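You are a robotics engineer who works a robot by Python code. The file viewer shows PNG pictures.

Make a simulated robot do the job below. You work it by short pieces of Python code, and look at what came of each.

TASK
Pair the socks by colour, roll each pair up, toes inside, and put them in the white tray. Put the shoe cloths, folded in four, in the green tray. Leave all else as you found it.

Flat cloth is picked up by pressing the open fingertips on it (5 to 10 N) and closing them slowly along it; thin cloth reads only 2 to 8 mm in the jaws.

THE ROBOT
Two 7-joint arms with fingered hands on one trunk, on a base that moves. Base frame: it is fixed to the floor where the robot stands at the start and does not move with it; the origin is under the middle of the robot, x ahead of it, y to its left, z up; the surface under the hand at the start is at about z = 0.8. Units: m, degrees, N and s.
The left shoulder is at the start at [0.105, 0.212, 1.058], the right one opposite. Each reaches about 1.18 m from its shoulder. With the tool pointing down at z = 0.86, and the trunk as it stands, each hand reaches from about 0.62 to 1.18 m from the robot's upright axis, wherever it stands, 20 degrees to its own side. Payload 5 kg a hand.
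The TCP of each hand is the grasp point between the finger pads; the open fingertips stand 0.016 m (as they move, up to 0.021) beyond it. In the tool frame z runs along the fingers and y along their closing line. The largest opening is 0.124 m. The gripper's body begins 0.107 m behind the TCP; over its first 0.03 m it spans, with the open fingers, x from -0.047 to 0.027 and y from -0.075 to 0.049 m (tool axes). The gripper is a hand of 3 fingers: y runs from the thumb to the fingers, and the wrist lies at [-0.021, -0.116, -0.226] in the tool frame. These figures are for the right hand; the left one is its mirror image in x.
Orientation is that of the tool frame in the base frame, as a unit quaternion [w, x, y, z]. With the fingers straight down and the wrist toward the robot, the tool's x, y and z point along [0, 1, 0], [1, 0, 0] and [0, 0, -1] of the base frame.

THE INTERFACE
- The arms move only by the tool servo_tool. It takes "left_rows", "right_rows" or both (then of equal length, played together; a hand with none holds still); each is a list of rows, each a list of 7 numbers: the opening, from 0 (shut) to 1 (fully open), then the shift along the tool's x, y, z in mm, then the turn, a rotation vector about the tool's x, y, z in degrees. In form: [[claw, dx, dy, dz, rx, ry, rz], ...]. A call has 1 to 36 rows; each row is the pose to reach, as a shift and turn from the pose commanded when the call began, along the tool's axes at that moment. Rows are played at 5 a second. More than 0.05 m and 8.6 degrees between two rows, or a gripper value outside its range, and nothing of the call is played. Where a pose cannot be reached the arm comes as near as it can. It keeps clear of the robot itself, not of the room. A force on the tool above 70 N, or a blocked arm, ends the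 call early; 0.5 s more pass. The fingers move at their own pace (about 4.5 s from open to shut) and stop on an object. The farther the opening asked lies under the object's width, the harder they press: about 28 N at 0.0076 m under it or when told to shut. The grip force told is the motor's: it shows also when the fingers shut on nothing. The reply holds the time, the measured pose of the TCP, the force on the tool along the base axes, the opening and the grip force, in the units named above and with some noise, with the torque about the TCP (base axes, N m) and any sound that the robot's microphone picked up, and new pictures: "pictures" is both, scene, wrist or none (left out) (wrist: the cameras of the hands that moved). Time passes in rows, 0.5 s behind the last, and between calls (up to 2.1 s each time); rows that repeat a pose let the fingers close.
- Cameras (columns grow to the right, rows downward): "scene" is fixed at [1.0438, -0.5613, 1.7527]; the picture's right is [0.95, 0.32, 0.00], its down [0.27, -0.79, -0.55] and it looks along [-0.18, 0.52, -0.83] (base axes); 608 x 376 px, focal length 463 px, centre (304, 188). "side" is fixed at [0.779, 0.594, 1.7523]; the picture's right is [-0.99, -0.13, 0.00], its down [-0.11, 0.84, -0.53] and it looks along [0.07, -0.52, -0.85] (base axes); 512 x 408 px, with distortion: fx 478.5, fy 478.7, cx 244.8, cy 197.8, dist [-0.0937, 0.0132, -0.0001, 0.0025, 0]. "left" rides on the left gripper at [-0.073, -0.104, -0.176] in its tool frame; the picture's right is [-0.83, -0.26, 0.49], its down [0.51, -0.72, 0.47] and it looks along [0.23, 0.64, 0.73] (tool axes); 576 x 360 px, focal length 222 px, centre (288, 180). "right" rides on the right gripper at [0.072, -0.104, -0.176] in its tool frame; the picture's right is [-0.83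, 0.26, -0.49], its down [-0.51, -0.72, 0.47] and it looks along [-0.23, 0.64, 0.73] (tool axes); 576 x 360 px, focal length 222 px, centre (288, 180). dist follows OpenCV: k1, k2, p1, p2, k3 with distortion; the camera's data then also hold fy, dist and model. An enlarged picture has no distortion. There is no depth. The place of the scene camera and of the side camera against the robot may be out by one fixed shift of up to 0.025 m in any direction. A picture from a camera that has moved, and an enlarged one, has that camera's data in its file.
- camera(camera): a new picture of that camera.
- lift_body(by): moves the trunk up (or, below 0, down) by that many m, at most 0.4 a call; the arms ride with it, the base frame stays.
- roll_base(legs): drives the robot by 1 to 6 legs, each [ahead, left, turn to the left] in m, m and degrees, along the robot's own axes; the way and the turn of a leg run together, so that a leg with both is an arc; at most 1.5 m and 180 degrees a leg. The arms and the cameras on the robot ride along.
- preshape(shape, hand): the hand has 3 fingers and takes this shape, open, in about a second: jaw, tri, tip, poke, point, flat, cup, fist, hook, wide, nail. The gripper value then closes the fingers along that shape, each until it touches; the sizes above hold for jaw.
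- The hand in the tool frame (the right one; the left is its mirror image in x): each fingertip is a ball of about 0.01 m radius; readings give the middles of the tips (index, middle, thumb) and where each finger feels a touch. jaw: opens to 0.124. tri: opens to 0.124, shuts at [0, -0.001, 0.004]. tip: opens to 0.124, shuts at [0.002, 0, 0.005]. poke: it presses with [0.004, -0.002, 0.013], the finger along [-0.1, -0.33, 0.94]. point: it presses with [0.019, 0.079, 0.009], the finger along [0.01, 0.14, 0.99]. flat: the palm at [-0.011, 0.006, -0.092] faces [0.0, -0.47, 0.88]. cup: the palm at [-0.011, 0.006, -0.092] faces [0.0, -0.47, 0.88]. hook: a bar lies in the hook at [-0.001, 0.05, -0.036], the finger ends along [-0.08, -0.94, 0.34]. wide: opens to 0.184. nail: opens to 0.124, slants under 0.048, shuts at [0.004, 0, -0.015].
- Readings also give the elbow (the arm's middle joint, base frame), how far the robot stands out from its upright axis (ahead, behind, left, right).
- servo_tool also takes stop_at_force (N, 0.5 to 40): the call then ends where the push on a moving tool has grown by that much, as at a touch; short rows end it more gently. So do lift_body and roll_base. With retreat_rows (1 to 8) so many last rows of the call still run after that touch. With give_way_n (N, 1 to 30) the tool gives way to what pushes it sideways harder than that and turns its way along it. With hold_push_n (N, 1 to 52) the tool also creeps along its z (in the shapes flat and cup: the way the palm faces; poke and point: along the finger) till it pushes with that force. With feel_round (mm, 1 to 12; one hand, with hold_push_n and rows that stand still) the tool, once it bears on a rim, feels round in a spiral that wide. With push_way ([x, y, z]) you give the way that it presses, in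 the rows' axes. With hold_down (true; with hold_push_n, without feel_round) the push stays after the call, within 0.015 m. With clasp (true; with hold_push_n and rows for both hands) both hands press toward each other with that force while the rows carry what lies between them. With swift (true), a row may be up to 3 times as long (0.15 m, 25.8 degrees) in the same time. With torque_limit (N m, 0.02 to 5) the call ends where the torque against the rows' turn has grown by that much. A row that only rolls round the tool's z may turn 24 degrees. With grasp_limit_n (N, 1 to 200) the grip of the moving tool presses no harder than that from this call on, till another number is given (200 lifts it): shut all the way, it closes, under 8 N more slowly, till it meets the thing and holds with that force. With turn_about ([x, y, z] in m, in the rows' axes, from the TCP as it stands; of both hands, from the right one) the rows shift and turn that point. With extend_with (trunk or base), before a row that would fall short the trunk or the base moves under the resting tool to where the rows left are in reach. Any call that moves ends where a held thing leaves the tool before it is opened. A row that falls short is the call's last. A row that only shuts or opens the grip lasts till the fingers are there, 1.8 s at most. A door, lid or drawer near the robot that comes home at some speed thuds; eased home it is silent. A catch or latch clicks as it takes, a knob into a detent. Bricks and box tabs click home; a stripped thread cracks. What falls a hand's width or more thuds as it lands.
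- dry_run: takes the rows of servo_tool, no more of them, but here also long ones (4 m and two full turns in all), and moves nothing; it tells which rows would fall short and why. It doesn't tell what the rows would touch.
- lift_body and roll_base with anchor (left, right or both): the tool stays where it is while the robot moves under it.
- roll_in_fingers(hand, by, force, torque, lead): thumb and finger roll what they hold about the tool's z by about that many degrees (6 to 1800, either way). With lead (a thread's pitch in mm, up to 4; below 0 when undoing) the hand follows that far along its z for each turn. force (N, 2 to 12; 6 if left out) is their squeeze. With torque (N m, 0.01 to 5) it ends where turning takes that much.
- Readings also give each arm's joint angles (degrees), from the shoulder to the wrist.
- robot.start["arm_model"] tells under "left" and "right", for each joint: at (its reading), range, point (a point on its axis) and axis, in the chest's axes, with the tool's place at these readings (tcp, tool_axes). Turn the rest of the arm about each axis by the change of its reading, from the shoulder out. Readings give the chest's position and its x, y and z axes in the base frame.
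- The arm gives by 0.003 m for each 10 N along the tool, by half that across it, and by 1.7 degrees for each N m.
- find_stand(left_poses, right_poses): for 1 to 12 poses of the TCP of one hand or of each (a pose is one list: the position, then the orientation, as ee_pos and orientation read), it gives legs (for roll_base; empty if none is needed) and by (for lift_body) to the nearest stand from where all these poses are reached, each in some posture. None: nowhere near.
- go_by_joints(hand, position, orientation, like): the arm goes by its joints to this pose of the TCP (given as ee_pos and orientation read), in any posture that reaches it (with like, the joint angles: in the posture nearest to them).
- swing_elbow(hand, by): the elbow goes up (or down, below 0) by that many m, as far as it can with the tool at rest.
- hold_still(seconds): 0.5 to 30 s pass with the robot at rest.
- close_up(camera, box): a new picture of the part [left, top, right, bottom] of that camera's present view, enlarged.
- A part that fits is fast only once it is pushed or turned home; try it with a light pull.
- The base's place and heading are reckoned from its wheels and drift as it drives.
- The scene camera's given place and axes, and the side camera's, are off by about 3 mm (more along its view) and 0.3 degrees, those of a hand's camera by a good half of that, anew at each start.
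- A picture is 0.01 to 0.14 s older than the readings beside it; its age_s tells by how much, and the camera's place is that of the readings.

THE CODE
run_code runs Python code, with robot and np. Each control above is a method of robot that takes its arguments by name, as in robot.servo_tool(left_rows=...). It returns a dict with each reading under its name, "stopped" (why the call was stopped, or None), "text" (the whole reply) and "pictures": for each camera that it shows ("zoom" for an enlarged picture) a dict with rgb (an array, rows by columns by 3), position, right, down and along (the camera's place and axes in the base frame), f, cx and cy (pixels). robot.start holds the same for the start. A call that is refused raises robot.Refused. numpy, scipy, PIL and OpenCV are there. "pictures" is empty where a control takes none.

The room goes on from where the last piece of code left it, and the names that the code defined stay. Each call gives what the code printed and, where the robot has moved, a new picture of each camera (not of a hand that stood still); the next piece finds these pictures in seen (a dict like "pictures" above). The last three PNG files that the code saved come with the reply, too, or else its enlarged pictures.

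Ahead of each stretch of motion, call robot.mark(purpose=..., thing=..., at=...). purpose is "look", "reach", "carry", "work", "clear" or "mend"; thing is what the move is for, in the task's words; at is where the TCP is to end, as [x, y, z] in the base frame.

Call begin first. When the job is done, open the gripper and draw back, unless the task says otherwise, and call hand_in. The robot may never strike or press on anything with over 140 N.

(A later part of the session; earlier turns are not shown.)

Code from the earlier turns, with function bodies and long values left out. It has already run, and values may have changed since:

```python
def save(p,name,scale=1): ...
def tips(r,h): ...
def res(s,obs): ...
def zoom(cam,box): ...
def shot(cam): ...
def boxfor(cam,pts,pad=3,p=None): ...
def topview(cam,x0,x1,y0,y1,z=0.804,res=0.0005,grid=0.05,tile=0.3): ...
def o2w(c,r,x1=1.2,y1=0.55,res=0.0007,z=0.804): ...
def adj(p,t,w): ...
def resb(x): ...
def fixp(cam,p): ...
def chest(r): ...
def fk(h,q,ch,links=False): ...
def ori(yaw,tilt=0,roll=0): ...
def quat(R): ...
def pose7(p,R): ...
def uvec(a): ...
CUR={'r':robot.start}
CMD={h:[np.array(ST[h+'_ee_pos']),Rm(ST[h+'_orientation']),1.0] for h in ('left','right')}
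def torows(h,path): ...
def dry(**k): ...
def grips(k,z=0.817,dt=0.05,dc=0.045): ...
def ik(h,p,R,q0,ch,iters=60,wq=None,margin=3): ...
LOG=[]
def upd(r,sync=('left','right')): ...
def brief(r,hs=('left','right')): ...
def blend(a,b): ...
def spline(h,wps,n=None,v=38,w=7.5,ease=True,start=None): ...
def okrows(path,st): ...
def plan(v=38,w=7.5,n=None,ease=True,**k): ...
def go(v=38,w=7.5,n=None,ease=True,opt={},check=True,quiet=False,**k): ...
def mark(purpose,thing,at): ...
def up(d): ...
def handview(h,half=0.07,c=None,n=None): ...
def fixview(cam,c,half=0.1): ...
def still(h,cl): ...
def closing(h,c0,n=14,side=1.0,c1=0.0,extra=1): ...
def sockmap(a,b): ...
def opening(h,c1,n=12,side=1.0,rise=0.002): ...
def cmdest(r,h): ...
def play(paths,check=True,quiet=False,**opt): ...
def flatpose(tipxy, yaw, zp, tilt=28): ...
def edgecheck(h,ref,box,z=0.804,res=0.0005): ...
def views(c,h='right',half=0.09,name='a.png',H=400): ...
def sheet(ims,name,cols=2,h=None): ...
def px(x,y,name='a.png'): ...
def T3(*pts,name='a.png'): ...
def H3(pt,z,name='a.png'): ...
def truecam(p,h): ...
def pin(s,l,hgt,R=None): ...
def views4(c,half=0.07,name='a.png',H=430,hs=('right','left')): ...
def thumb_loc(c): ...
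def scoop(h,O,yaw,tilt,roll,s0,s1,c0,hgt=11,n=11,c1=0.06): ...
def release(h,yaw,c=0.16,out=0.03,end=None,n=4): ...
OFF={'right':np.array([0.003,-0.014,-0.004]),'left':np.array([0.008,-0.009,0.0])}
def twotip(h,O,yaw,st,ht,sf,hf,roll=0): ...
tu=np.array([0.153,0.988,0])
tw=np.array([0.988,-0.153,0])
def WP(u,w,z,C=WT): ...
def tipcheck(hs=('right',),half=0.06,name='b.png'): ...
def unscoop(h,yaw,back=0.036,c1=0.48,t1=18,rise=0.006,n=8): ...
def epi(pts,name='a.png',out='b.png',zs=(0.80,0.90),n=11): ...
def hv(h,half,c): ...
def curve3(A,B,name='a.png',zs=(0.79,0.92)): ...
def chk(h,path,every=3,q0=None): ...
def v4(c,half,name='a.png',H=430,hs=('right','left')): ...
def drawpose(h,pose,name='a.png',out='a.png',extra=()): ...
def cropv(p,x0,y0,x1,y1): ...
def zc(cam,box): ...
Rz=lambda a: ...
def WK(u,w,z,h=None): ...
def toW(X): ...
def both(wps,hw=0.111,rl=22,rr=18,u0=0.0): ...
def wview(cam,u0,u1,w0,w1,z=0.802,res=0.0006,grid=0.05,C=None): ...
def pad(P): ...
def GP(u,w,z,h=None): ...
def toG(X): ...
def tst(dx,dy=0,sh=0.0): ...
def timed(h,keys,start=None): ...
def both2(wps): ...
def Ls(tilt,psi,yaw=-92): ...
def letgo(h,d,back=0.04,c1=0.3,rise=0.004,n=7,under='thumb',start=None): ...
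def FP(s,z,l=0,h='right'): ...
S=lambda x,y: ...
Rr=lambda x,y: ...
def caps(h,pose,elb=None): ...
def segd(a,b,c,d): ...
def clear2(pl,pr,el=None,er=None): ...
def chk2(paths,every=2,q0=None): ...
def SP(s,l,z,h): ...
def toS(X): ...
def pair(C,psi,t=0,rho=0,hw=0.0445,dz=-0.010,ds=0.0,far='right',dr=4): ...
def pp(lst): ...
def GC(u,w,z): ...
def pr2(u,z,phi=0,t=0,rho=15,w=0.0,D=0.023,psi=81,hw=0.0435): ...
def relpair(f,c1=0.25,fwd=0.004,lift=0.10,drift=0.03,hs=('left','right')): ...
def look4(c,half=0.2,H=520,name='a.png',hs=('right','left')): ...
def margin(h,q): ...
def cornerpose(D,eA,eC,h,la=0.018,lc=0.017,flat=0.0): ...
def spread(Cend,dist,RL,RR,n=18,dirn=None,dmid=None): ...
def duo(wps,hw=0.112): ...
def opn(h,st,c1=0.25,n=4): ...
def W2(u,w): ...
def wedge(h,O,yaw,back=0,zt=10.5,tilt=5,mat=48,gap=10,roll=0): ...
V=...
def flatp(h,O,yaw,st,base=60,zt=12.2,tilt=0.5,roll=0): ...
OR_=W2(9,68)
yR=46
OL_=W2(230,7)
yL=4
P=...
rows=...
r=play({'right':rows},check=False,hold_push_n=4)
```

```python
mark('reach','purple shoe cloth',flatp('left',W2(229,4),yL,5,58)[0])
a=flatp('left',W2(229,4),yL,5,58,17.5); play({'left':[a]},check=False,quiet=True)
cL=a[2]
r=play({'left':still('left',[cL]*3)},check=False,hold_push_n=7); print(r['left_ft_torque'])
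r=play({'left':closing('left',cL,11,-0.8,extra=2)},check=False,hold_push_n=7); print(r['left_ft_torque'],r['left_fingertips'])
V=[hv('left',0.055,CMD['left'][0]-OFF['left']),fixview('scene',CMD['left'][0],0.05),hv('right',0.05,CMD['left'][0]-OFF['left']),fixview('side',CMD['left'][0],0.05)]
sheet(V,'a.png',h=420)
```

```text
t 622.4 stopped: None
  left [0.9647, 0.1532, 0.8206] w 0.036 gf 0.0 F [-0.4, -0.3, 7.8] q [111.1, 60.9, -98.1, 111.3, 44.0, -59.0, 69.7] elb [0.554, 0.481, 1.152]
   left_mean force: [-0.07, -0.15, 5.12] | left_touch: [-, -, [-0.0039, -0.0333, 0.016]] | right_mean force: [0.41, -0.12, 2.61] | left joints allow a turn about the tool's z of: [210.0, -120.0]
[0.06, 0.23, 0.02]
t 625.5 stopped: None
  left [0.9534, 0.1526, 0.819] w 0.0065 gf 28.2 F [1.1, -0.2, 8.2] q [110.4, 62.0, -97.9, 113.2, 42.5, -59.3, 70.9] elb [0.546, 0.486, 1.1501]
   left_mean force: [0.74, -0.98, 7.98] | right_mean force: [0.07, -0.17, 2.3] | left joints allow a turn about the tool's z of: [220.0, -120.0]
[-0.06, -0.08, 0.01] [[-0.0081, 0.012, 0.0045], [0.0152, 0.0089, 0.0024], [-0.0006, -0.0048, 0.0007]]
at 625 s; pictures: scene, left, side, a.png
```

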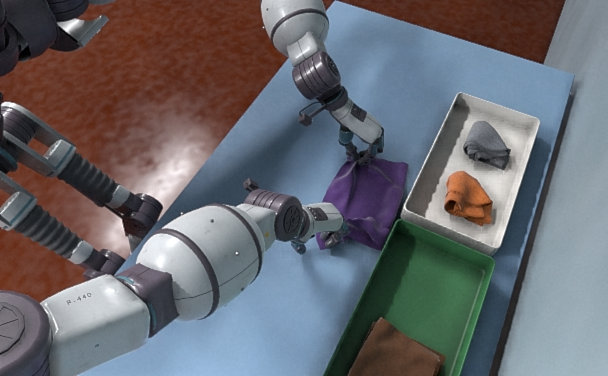

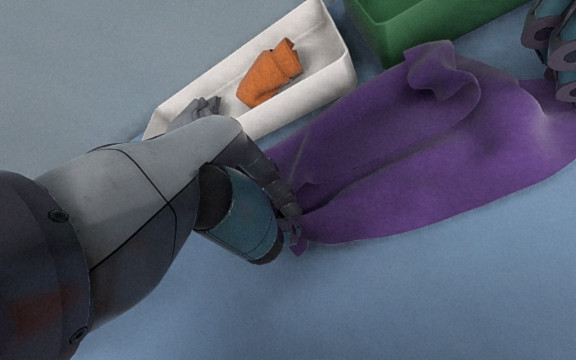

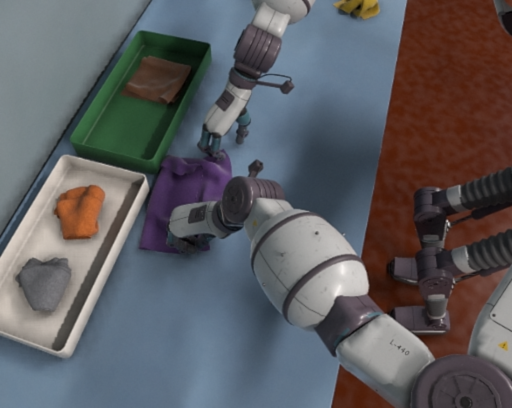

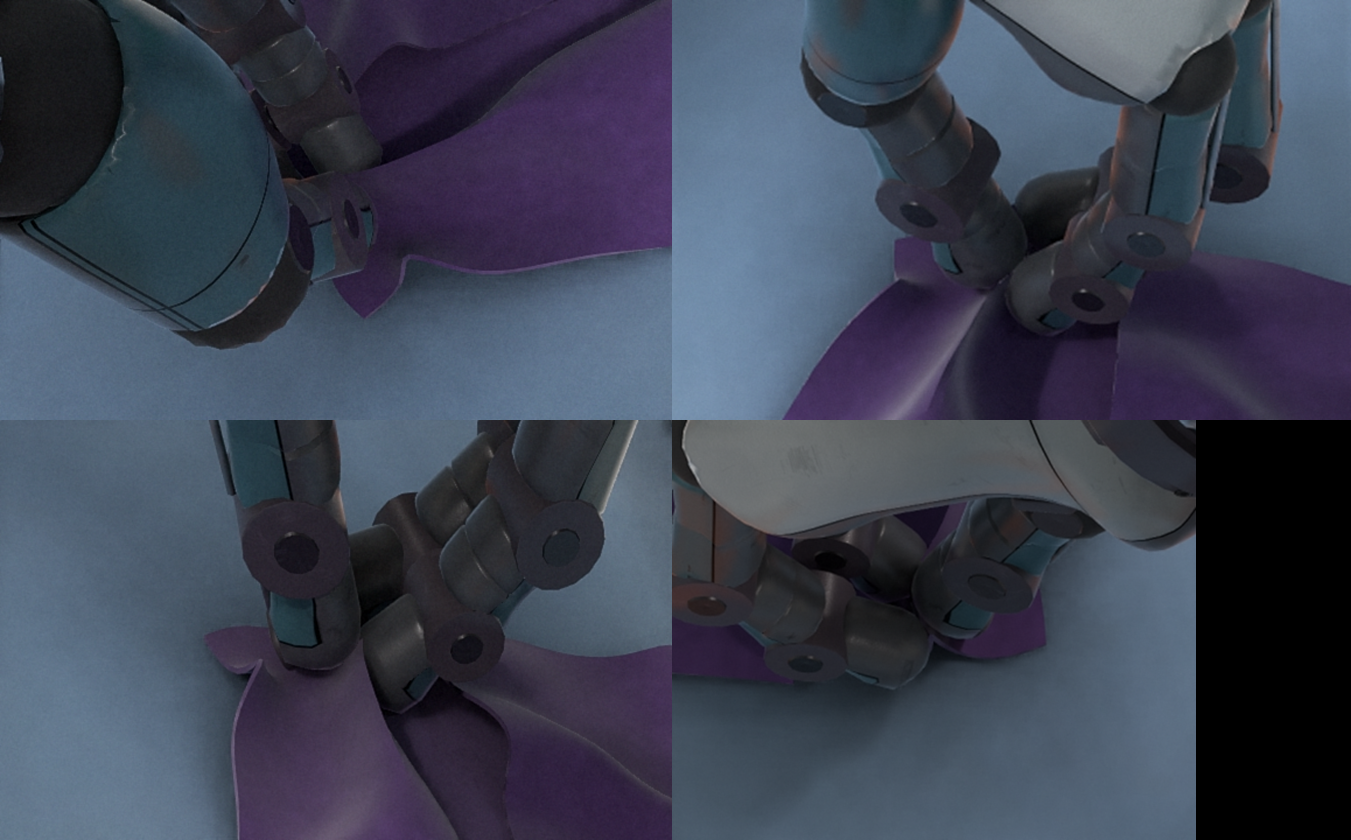

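```python
p,R,c=CMD['right']; pin=p+uvec(yR)*0.030; apex=WK(0.025,0.030,p[2])+OFF['right']*[1,1,0]
rows=still('right',[c])
for k in np.linspace(0,1,9)[1:]:
    Q=Rz(-40*k); pn=apex+Q@(pin-apex)-tu*0.004*k; rows.append((pn-Q@uvec(yR)*0.030,Q@R,c))
print([toW(x[0]-OFF['right']+x[1][:,1]*0.03) for x in rows[::4]])
mark('mend','purple shoe cloth',rows[-1][0])
r=play({'right':rows},check=False,hold_push_n=4); print(r['right_ft_torque'])
save(np.hstack([wview(cm,-0.07,0.09,-0.02,0.14,z=0.801,res=0.0003,grid=0.02) for cm in ('right','left','side')]),'b.png')
```

```text
[array([-7.4, 56.3, 15.7]), array([-16.5,  43.6,  15.7]), array([-20.7,  29.3,  15.7])]
t 627.8 stopped: None
  right [0.8899, -0.1125, 0.8158] w 0.0409 gf 0.1 F [1.0, 0.2, 4.4] q [122.8, 30.0, -112.3, 114.3, 48.9, -67.3, 92.2] elb [0.726, -0.553, 1.2051]
   right joints allow a turn about the tool's z of: [100.0, -50.0]
[0.08, -0.07, 0.02]
at 628 s; pictures: scene, right, side, b.png
```

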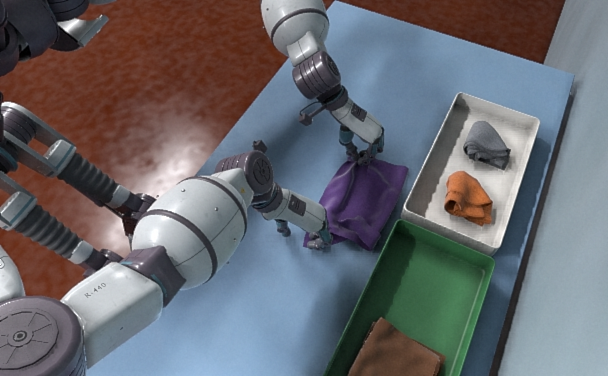

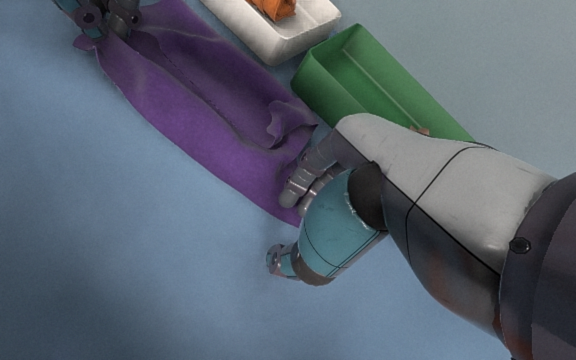

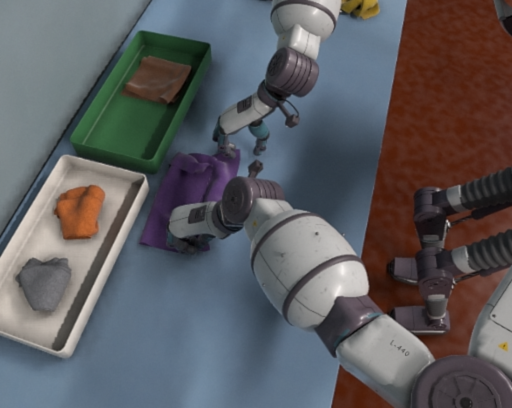

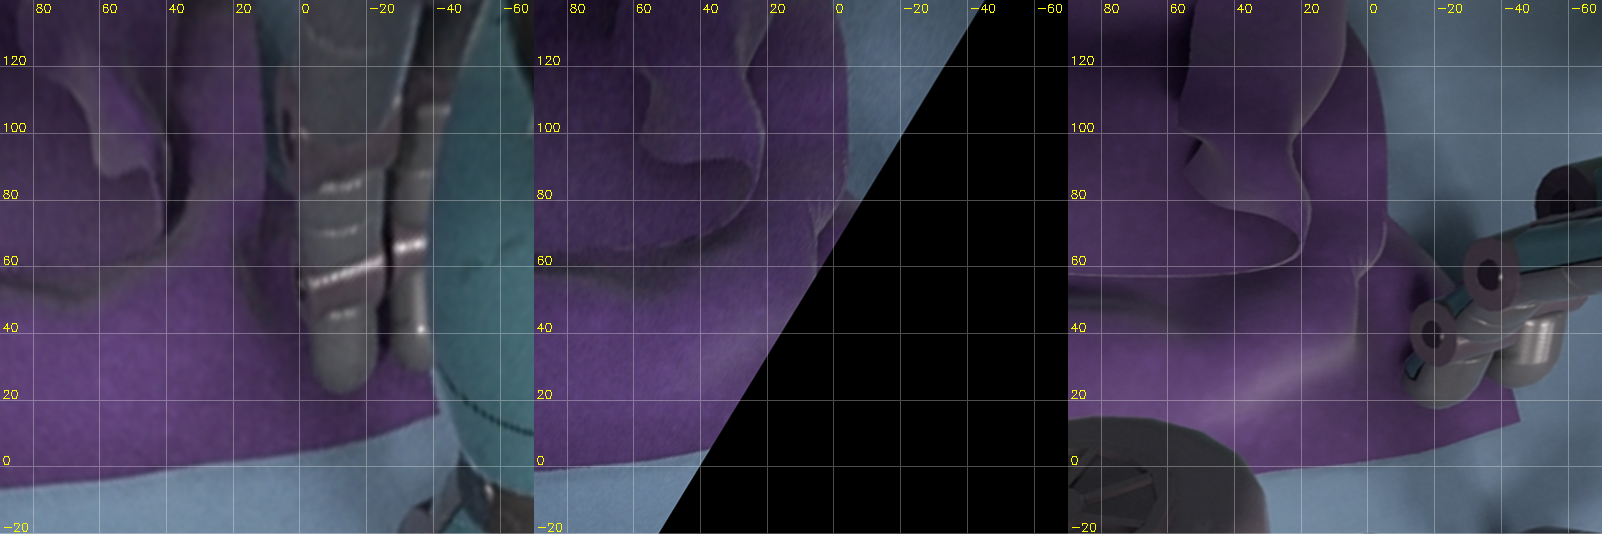

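```python
def lever(r,h,yaw):
    F=np.array(r[h+'_contact_force']); T=np.array(r[h+'_ft_torque']); f=uvec(yaw); s=np.array([-f[1],f[0],0])
    return round(float((-(T@s)-0.015*(F@f))/max(F[2],0.5)*1000)), round(float(F[2]),1)
OR_=W2(-28.5,8); yR=8.5
P=timed('right',[(2,CMD['right'][0]+up(0.012)+uvec(yR)*0.004,CMD['right'][1],0.32),(6,*flatp('right',OR_,yR,5,56,24,-1)),(8,*flatp('right',OR_,yR,5,56,17.5,-1))])
mark('reach','purple shoe cloth',P[-1][0])
play({'right':P},check=False,quiet=True)
cR=CMD['right'][2]
r=play({'right':still('right',[cR]*3)},check=False,hold_push_n=7); print(lever(r,'right',yR),r['right_fingertips'])
V=[hv('right',0.055,CMD['right'][0]-OFF['right']),fixview('side',CMD['right'][0],0.05)]
sheet(V,'a.png',h=420)
```

```text
t 630.8 stopped: None
  right [0.9306, -0.1083, 0.8126] w 0.0357 gf 0.0 F [-0.3, -0.9, 8.7] q [122.4, 29.3, -112.8, 110.5, 44.3, -63.5, 90.2] elb [0.729, -0.5481, 1.2001]
   left_mean force: [1.32, 0.58, 8.26] | right_mean force: [-0.04, -0.42, 4.32] | right joints allow a turn about the tool's z of: [110.0, -50.0]
(35, 8.7) [[0.008, 0.0256, 0.005], [-0.0153, 0.0271, 0.0036], [-0.0002, -0.028, 0.0032]]
at 631 s; pictures: scene, right, side, a.png
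```

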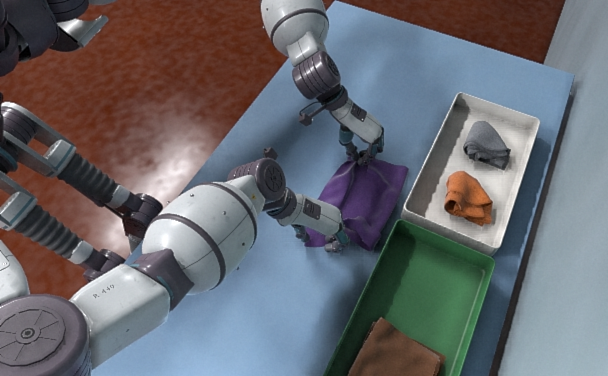

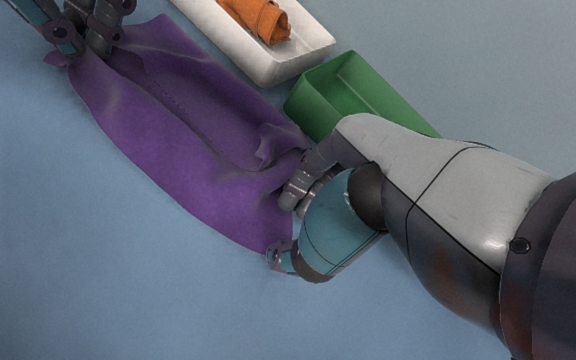

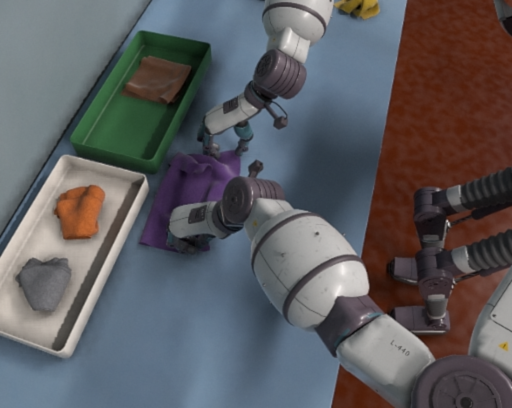

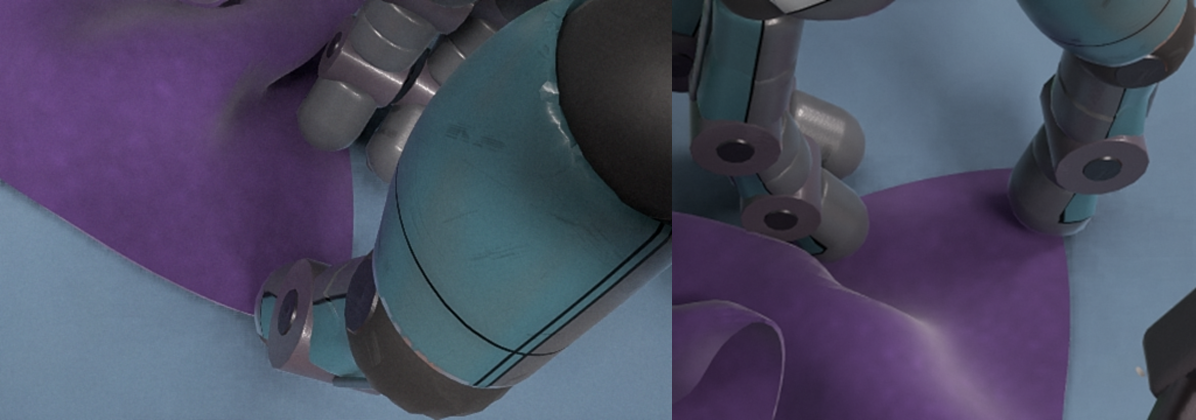

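```python
p,R,c=CMD['right']; piv=p+R@np.array([0,0.028,0.015]); R2=ori(yR,1.2); p2=piv-R2@np.array([0,0.028,0.015])
r=play({'right':[(p2,R2,c)]*3},check=False,hold_push_n=7); print(lever(r,'right',yR),r['right_fingertips'])
```

```text
t 631.7 stopped: None
  right [0.9292, -0.1085, 0.8131] w 0.0341 gf 0.0 F [0.5, 0.3, 7.9] q [122.1, 29.6, -112.8, 111.3, 42.4, -64.0, 91.2] elb [0.7279, -0.5501, 1.198]
   left_mean force: [1.52, 0.3, 8.04] | right_mean force: [-0.31, -0.5, 9.5] | right_touch: [-, -, [0.0048, -0.0312, 0.0156]] | right joints allow a turn about the tool's z of: [100.0, -50.0]
(-29, 7.9) [[0.008, 0.0274, 0.0046], [-0.0153, 0.0271, 0.0036], [-0.0001, -0.0268, 0.0028]]
at 632 s; pictures: scene, side
```

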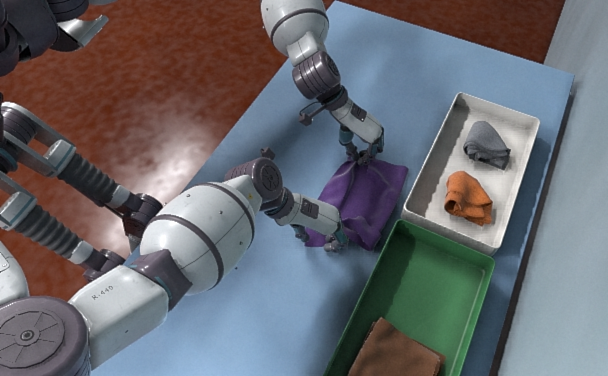

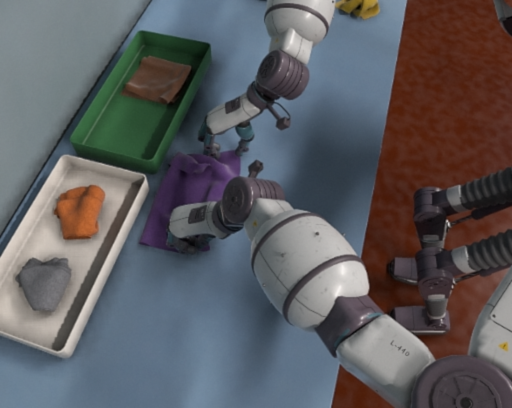

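```python
p,R,c=CMD['right']; R2=ori(yR,-0.4); CMD['right'][1]=R
rows=[(p,R2,c)]*2+[(a,R2,cc) for a,_,cc in closing('right',c,12,-0.9,extra=2)]
r=play({'right':rows},check=False,hold_push_n=7); print(lever(r,'right',yR),r['right_fingertips'])
V=[hv('right',0.055,CMD['right'][0]-OFF['right']),fixview('side',CMD['right'][0],0.05)]
sheet(V,'a.png',h=420)
```

```text
t 635.4 stopped: None
  right [0.9169, -0.1101, 0.8127] w 0.0056 gf 28.1 F [0.9, -0.3, 7.1] q [121.9, 30.1, -112.4, 112.7, 43.2, -65.0, 91.1] elb [0.726, -0.5539, 1.1962]
   left_mean force: [1.21, 0.45, 8.23] | right_mean force: [1.41, -0.13, 7.86] | right joints allow a turn about the tool's z of: [100.0, -50.0]
(10, 7.1) [[0.0083, 0.0119, 0.0039], [-0.0158, 0.0094, 0.0017], [0.0009, -0.0062, 0.0013]]
at 635 s; pictures: scene, right, side, a.png
```

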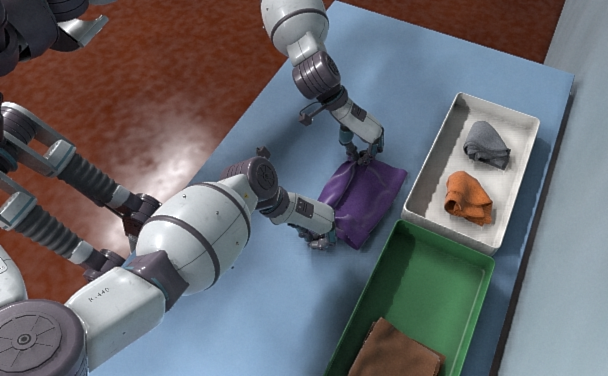

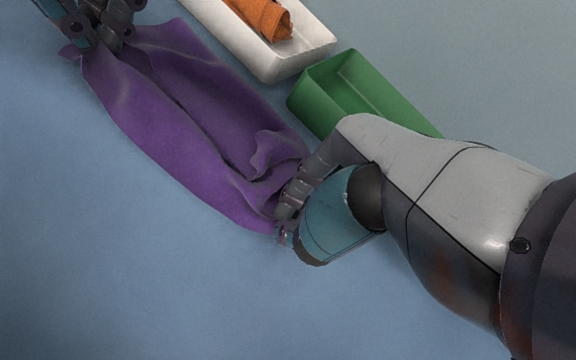

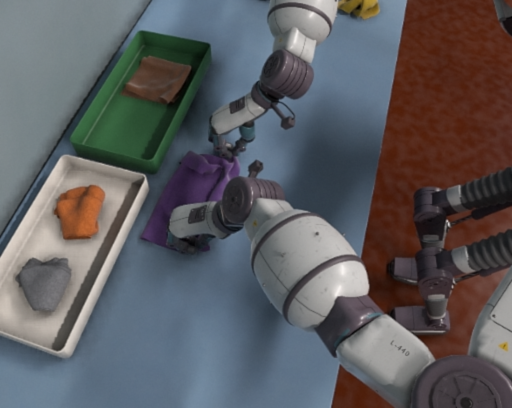

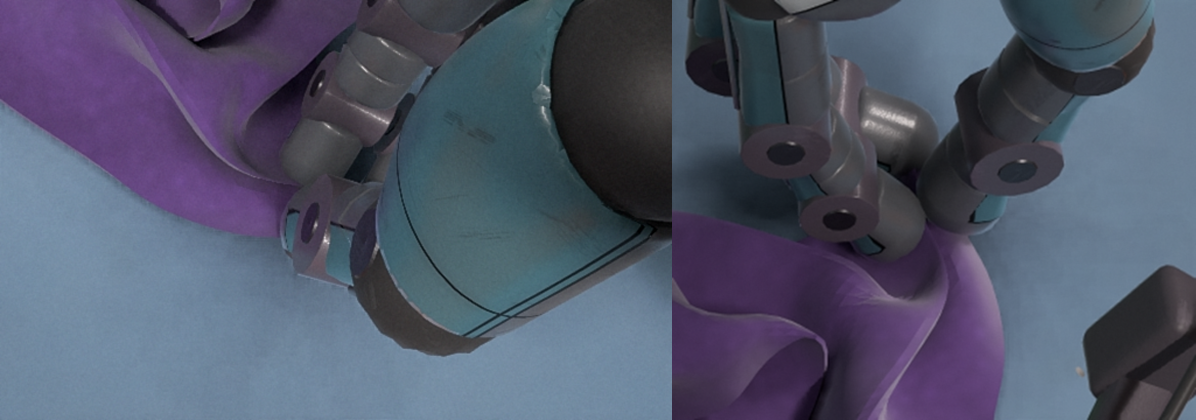

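```python
print(toW(CMD['left'][0]-OFF['left']),toW(CMD['right'][0]-OFF['right']))
u0=0.10
def duo(wps,hw=0.125): return dict(left=[(WK(u+hw,w,0.8+z,'left'),ori(-9,t,0),0) for u,w,z,t in wps],right=[(WK(u-hw,w,0.8+z,'right'),ori(-9,t,0),0) for u,w,z,t in wps])
mark('carry','purple shoe cloth',WK(u0-0.125,-0.04,1.11,'right'))
Pl=timed('left',[(4,CMD['left'][0]+up(0.035)-tu*0.002,ori(3,1),0),(16,WK(u0+0.125,-0.04,1.11,'left'),ori(-9,0),0)])
Pr=timed('right',[(4,CMD['right'][0]+up(0.035)+tu*0.002,ori(7,0),0),(16,WK(u0-0.125,-0.04,1.11,'right'),ori(-9,0),0)])
r=play({'left':Pl,'right':Pr})
c=WK(u0,-0.04,0.96)
V=look4(c,0.2,H=500)
```

```text
[233.3  25.8  13.5] [-22.3  26.5  13.6]
t 637.3 stopped: stopped in row 7 (right hand): the held thing left the tool; the commanded pose is now the measured one
  left [0.9474, 0.1517, 0.8865] w 0.0053 gf 27.6 F [0.2, -0.3, 0.0] q [115.5, 64.3, -95.6, 116.2, 50.2, -61.9, 64.2] elb [0.534, 0.4959, 1.176]
  right [0.9126, -0.1079, 0.8794] w 0.0 gf 20.8 F [0.4, 0.0, -0.3] q [126.6, 30.4, -109.4, 115.8, 49.0, -70.7, 93.2] elb [0.7241, -0.5561, 1.2351]
   left joints allow a turn about the tool's z of: [220.0, -120.0] | right joints allow a turn about the tool's z of: [100.0, -240.0] | stopped in row 7 (right hand): the held thing left the tool; the commanded pose is now the measured one
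at 638 s; pictures: scene, right, left, side, a.png
```

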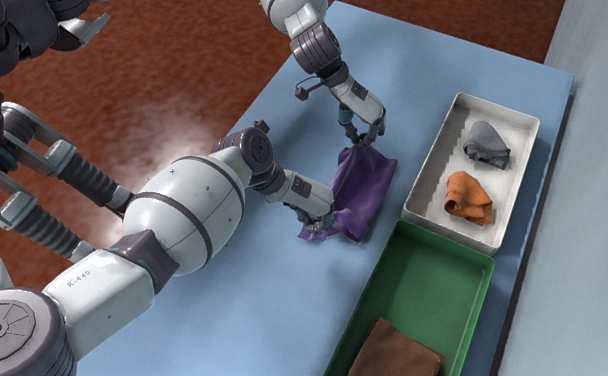

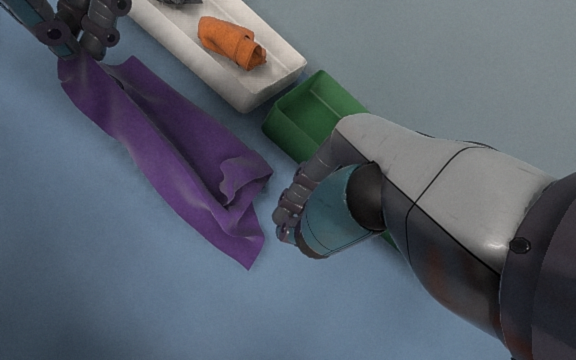

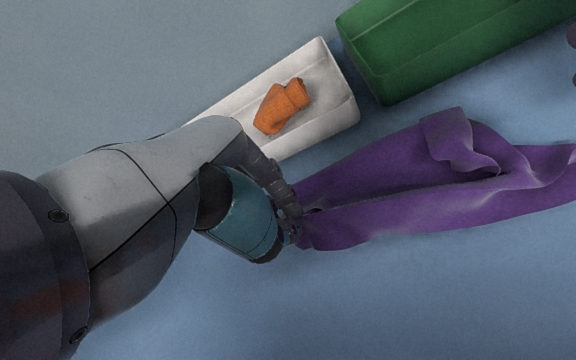

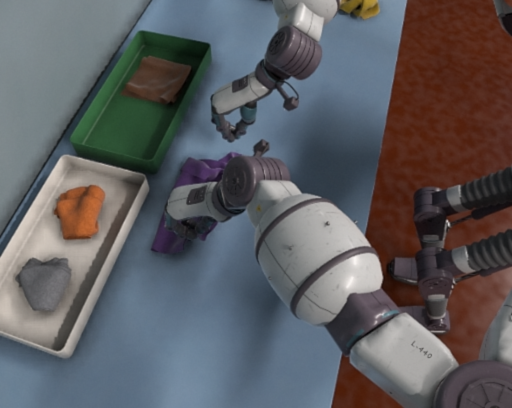

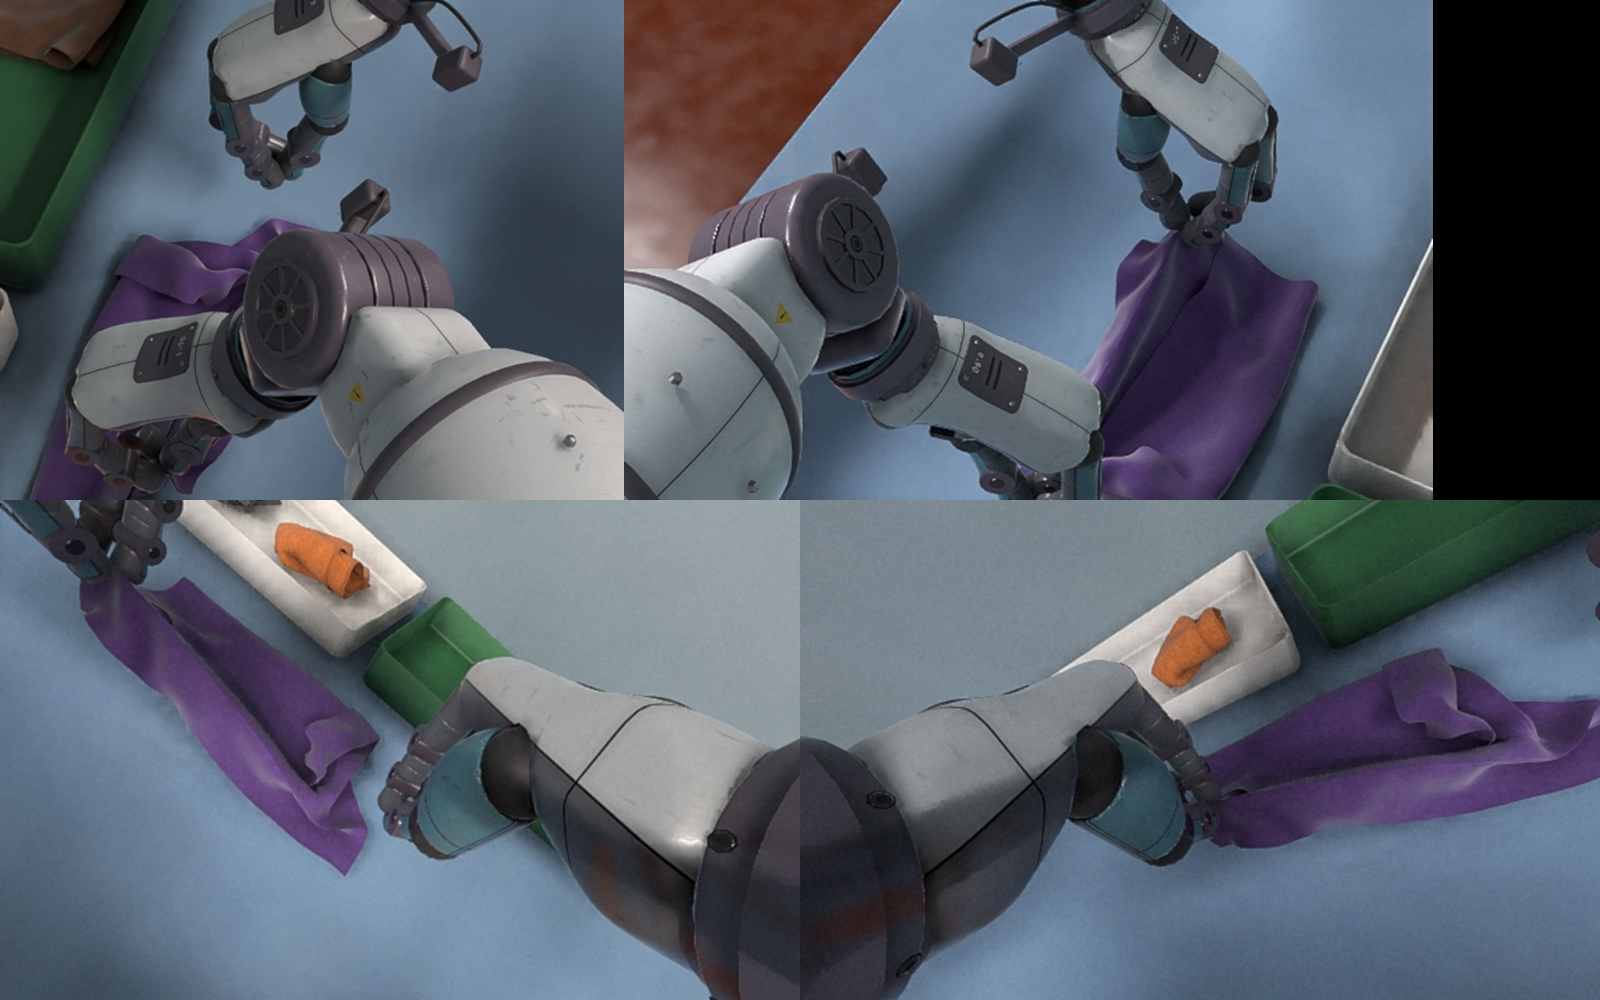

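```python
c=WK(0.0,0.02,0.81)
V=[hv('right',0.06,c),hv('left',0.06,c),fixview('scene',c,0.06),fixview('side',c,0.06)]
sheet(V,'a.png',h=450)
c2=CMD['left'][0]-OFF['left']-up(0.02)
sheet([fixview('scene',c2,0.06),hv('right',0.06,c2),hv('left',0.06,c2),fixview('side',c2,0.06)],'b.png',h=420)
```

```text
at 638 s; pictures: a.png, b.png
```

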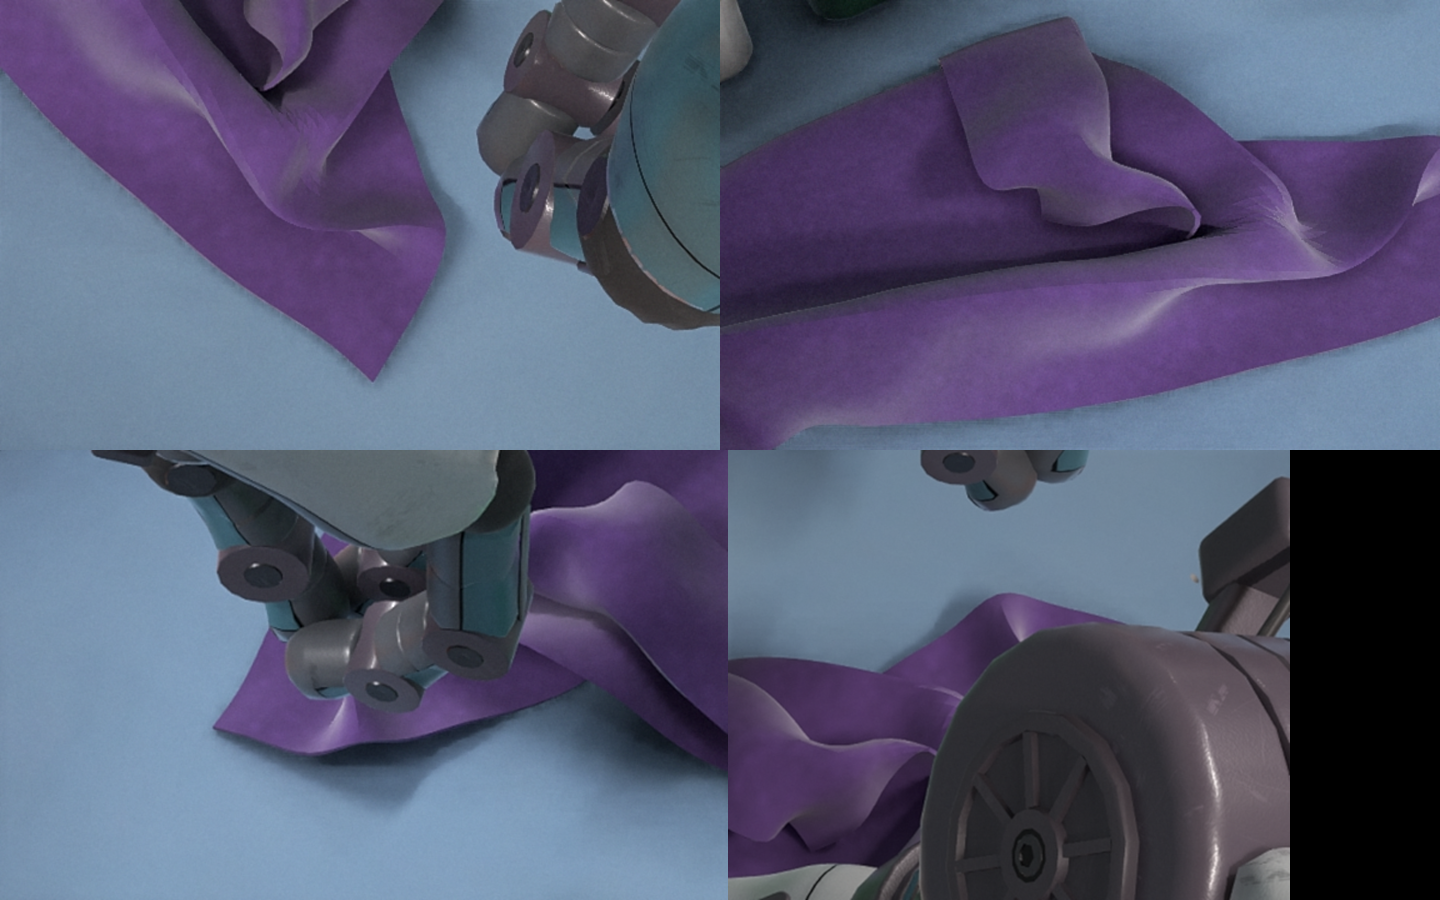

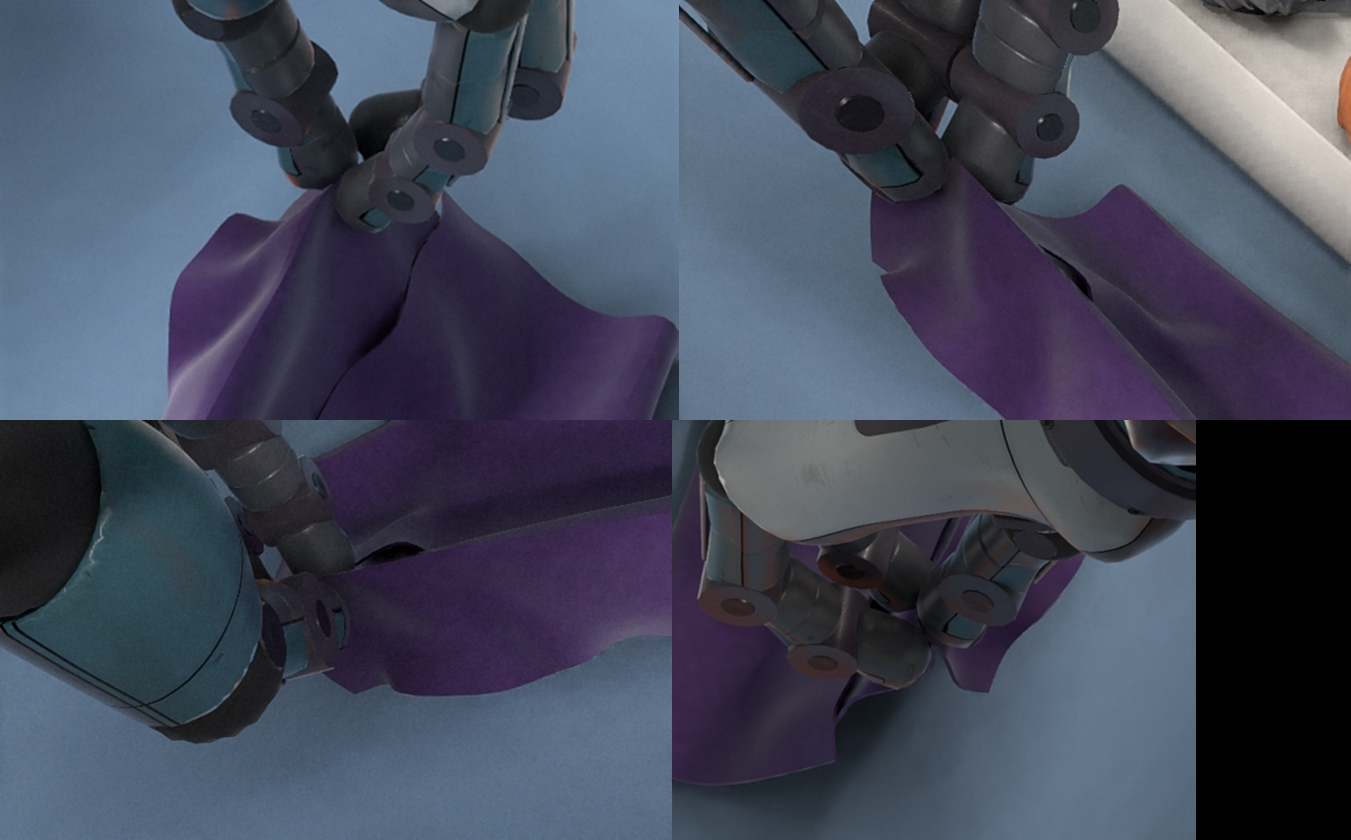

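```python
print(toW(CMD['left'][0]-OFF['left']),CMD['left'][2],toW(CMD['right'][0]-OFF['right']),CMD['right'][2])
c=WK(0.0,0.02,0.81)
V=[hv('right',0.06,c),hv('left',0.06,c),fixview('scene',c,0.06),fixview('side',c,0.06)]
sheet(V,'a.png',h=450)
for nm,pts in (('B',[(373,381),(215,729)]),('arch',[(443,240),(1003,594)]),('tuck',[(390,72),(583,683),(888,671),(1240,143)]),('kink',[(290,220),(1330,268)])):
    X,e=T3(*pts); print(nm,toW(X),e)
X=curve3([(250,742),(300,755),(340,750),(400,741),(470,722),(540,700)],[(373,381),(410,318),(440,262),(445,225),(425,170),(405,115),(390,72)],zs=(0.79,0.85)); print([toW(x) for x in X])
save(np.hstack([wview(cm,-0.07,0.09,-0.05,0.11,z=0.801,res=0.0003,grid=0.02) for cm in ('right','left','scene')]),'b.png')
```

```text
[231.5  20.2  83.5] 0.0 [-20.8  22.   82.4] 0.0
B [-28.5  -8.6   3.6] [0.0019 0.0019]
arch [-19.2  27.5  18. ] [0.0002 0.0002]
tuck [17.7 59.8 14.7] [0.0026 0.0141 0.0115 0.0033]
kink [14.4 16.9 -3.2] [0.0023 0.0023]
(250, 742) [([0.891, -0.114, 0.8], 1.0)]
(300, 755) [([0.906, -0.115, 0.803], 1.0)]
(340, 750) [([0.916, -0.114, 0.811], 0.9)]
(400, 741) [([0.931, -0.107, 0.812], 0.7)]
(470, 722) [([0.946, -0.093, 0.808], 0.8)]
(540, 700) [([0.961, -0.08, 0.805], 0.0)]
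[array([-27.5,  -0.7,   0.5]), array([-26.2,  13.7,   3.5]), array([-23.5,  24.1,  11. ]), array([-14.3,  37.2,  12. ]), array([ 1.2, 50.3,  8. ]), array([17.3, 63.4,  5. ])]
at 638 s; pictures: a.png, b.png
```

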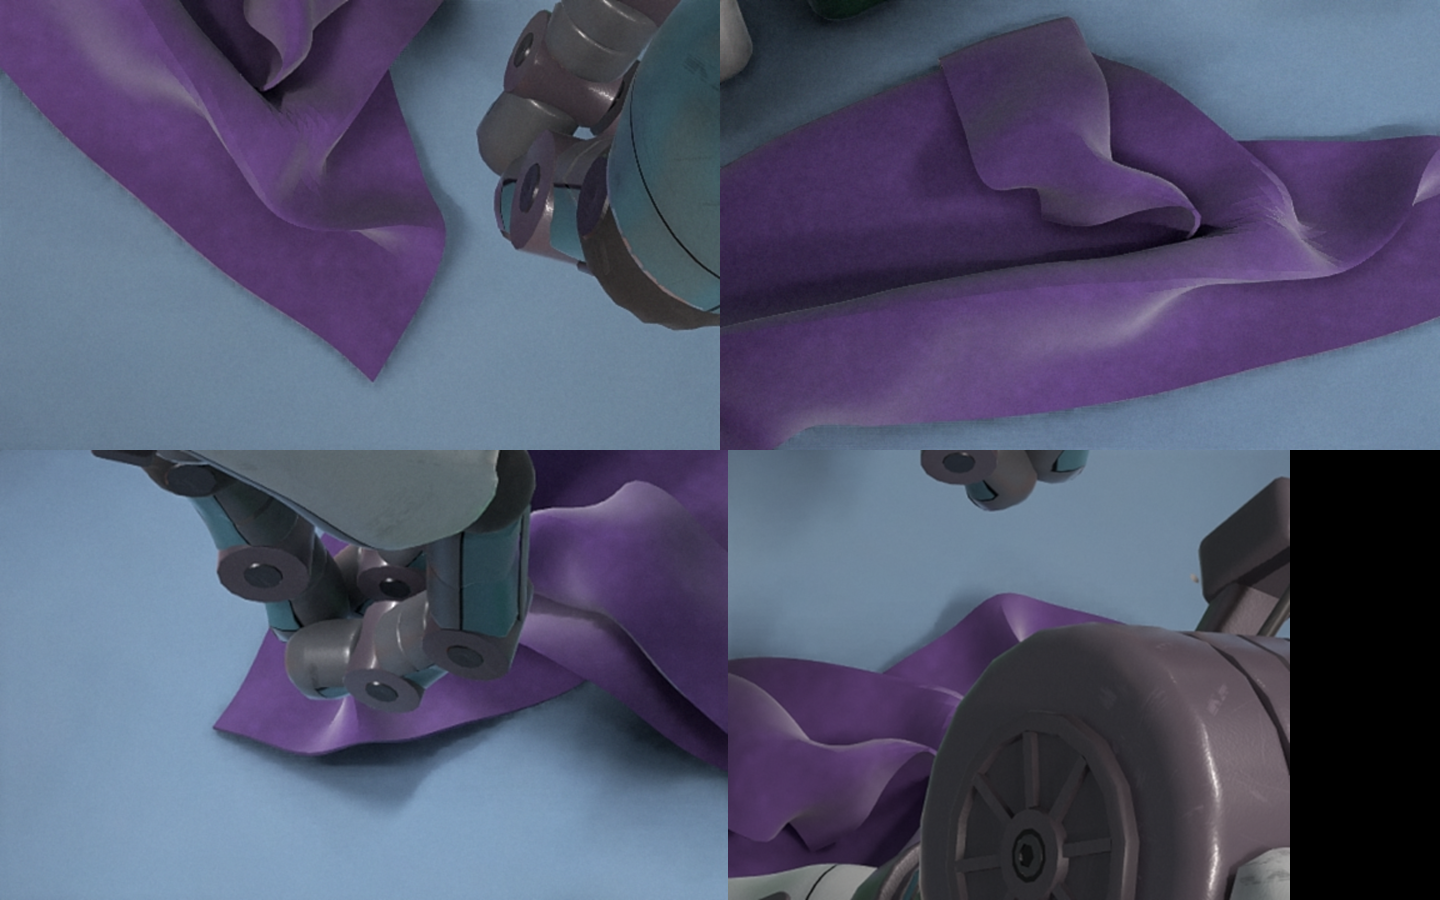

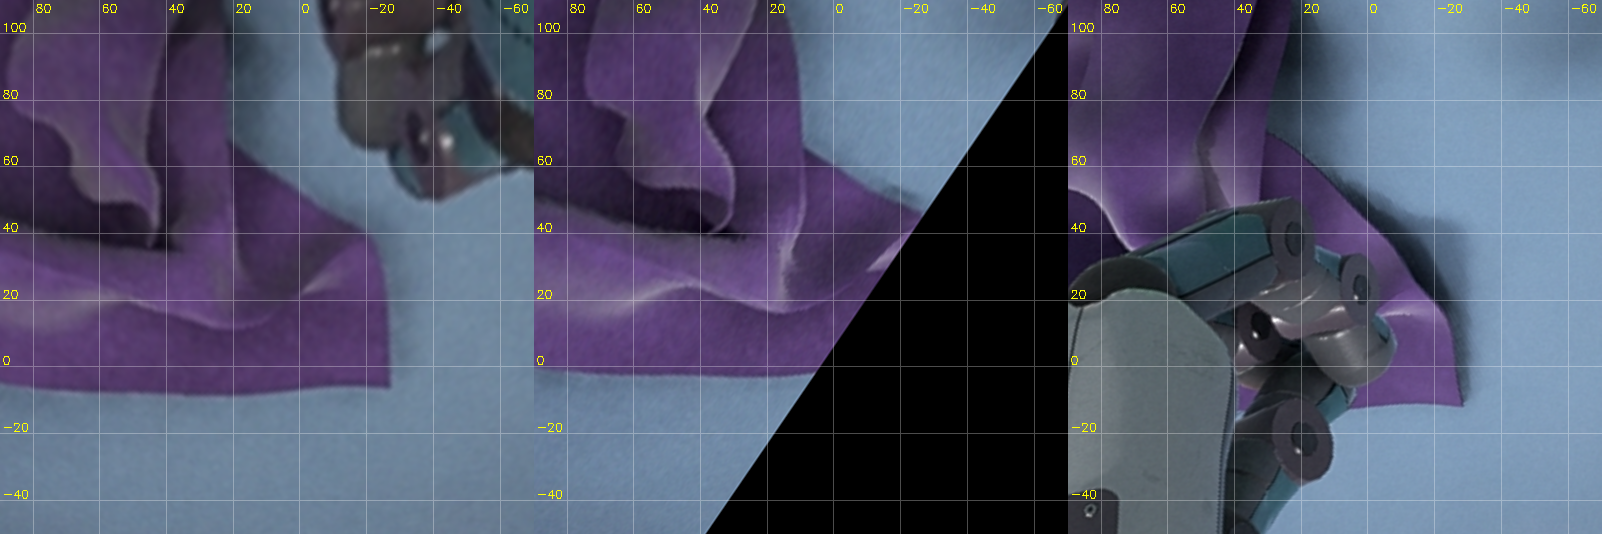

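```python
OR_=W2(-16,-7); yR=10
a=flatp('right',OR_,yR,6,62,17,-0.6)
P=timed('right',[(6,*flatp('right',OR_,yR,2,62,42,-0.6)),(10,*a)])
mark('mend','purple shoe cloth',a[0])
play({'right':P},check=False,quiet=True)
cR=CMD['right'][2]
r=play({'right':still('right',[cR]*3)},check=False,hold_push_n=7); print(lever(r,'right',yR),r['right_fingertips'])
c=CMD['right'][0]-OFF['right']
V=[hv('right',0.055,c),fixview('side',c,0.05),fixview('scene',c,0.05),hv('left',0.05,c)]
sheet(V,'a.png',h=420)
```

```text
t 641.3 stopped: None
  right [0.9208, -0.0916, 0.813] w 0.0409 gf 0.0 F [0.1, -0.7, 8.9] q [121.5, 28.1, -111.9, 110.9, 44.1, -64.4, 89.7] elb [0.7331, -0.539, 1.1959]
   left_mean force: [-0.06, -0.39, 0.26] | right_mean force: [0.2, -0.56, 4.66] | right joints allow a turn about the tool's z of: [100.0, -50.0]
(-32, 8.9) [[0.0082, 0.0298, 0.0049], [-0.0159, 0.0302, 0.0047], [-0.0002, -0.0315, 0.0043]]
at 641 s; pictures: scene, right, side, a.png
```

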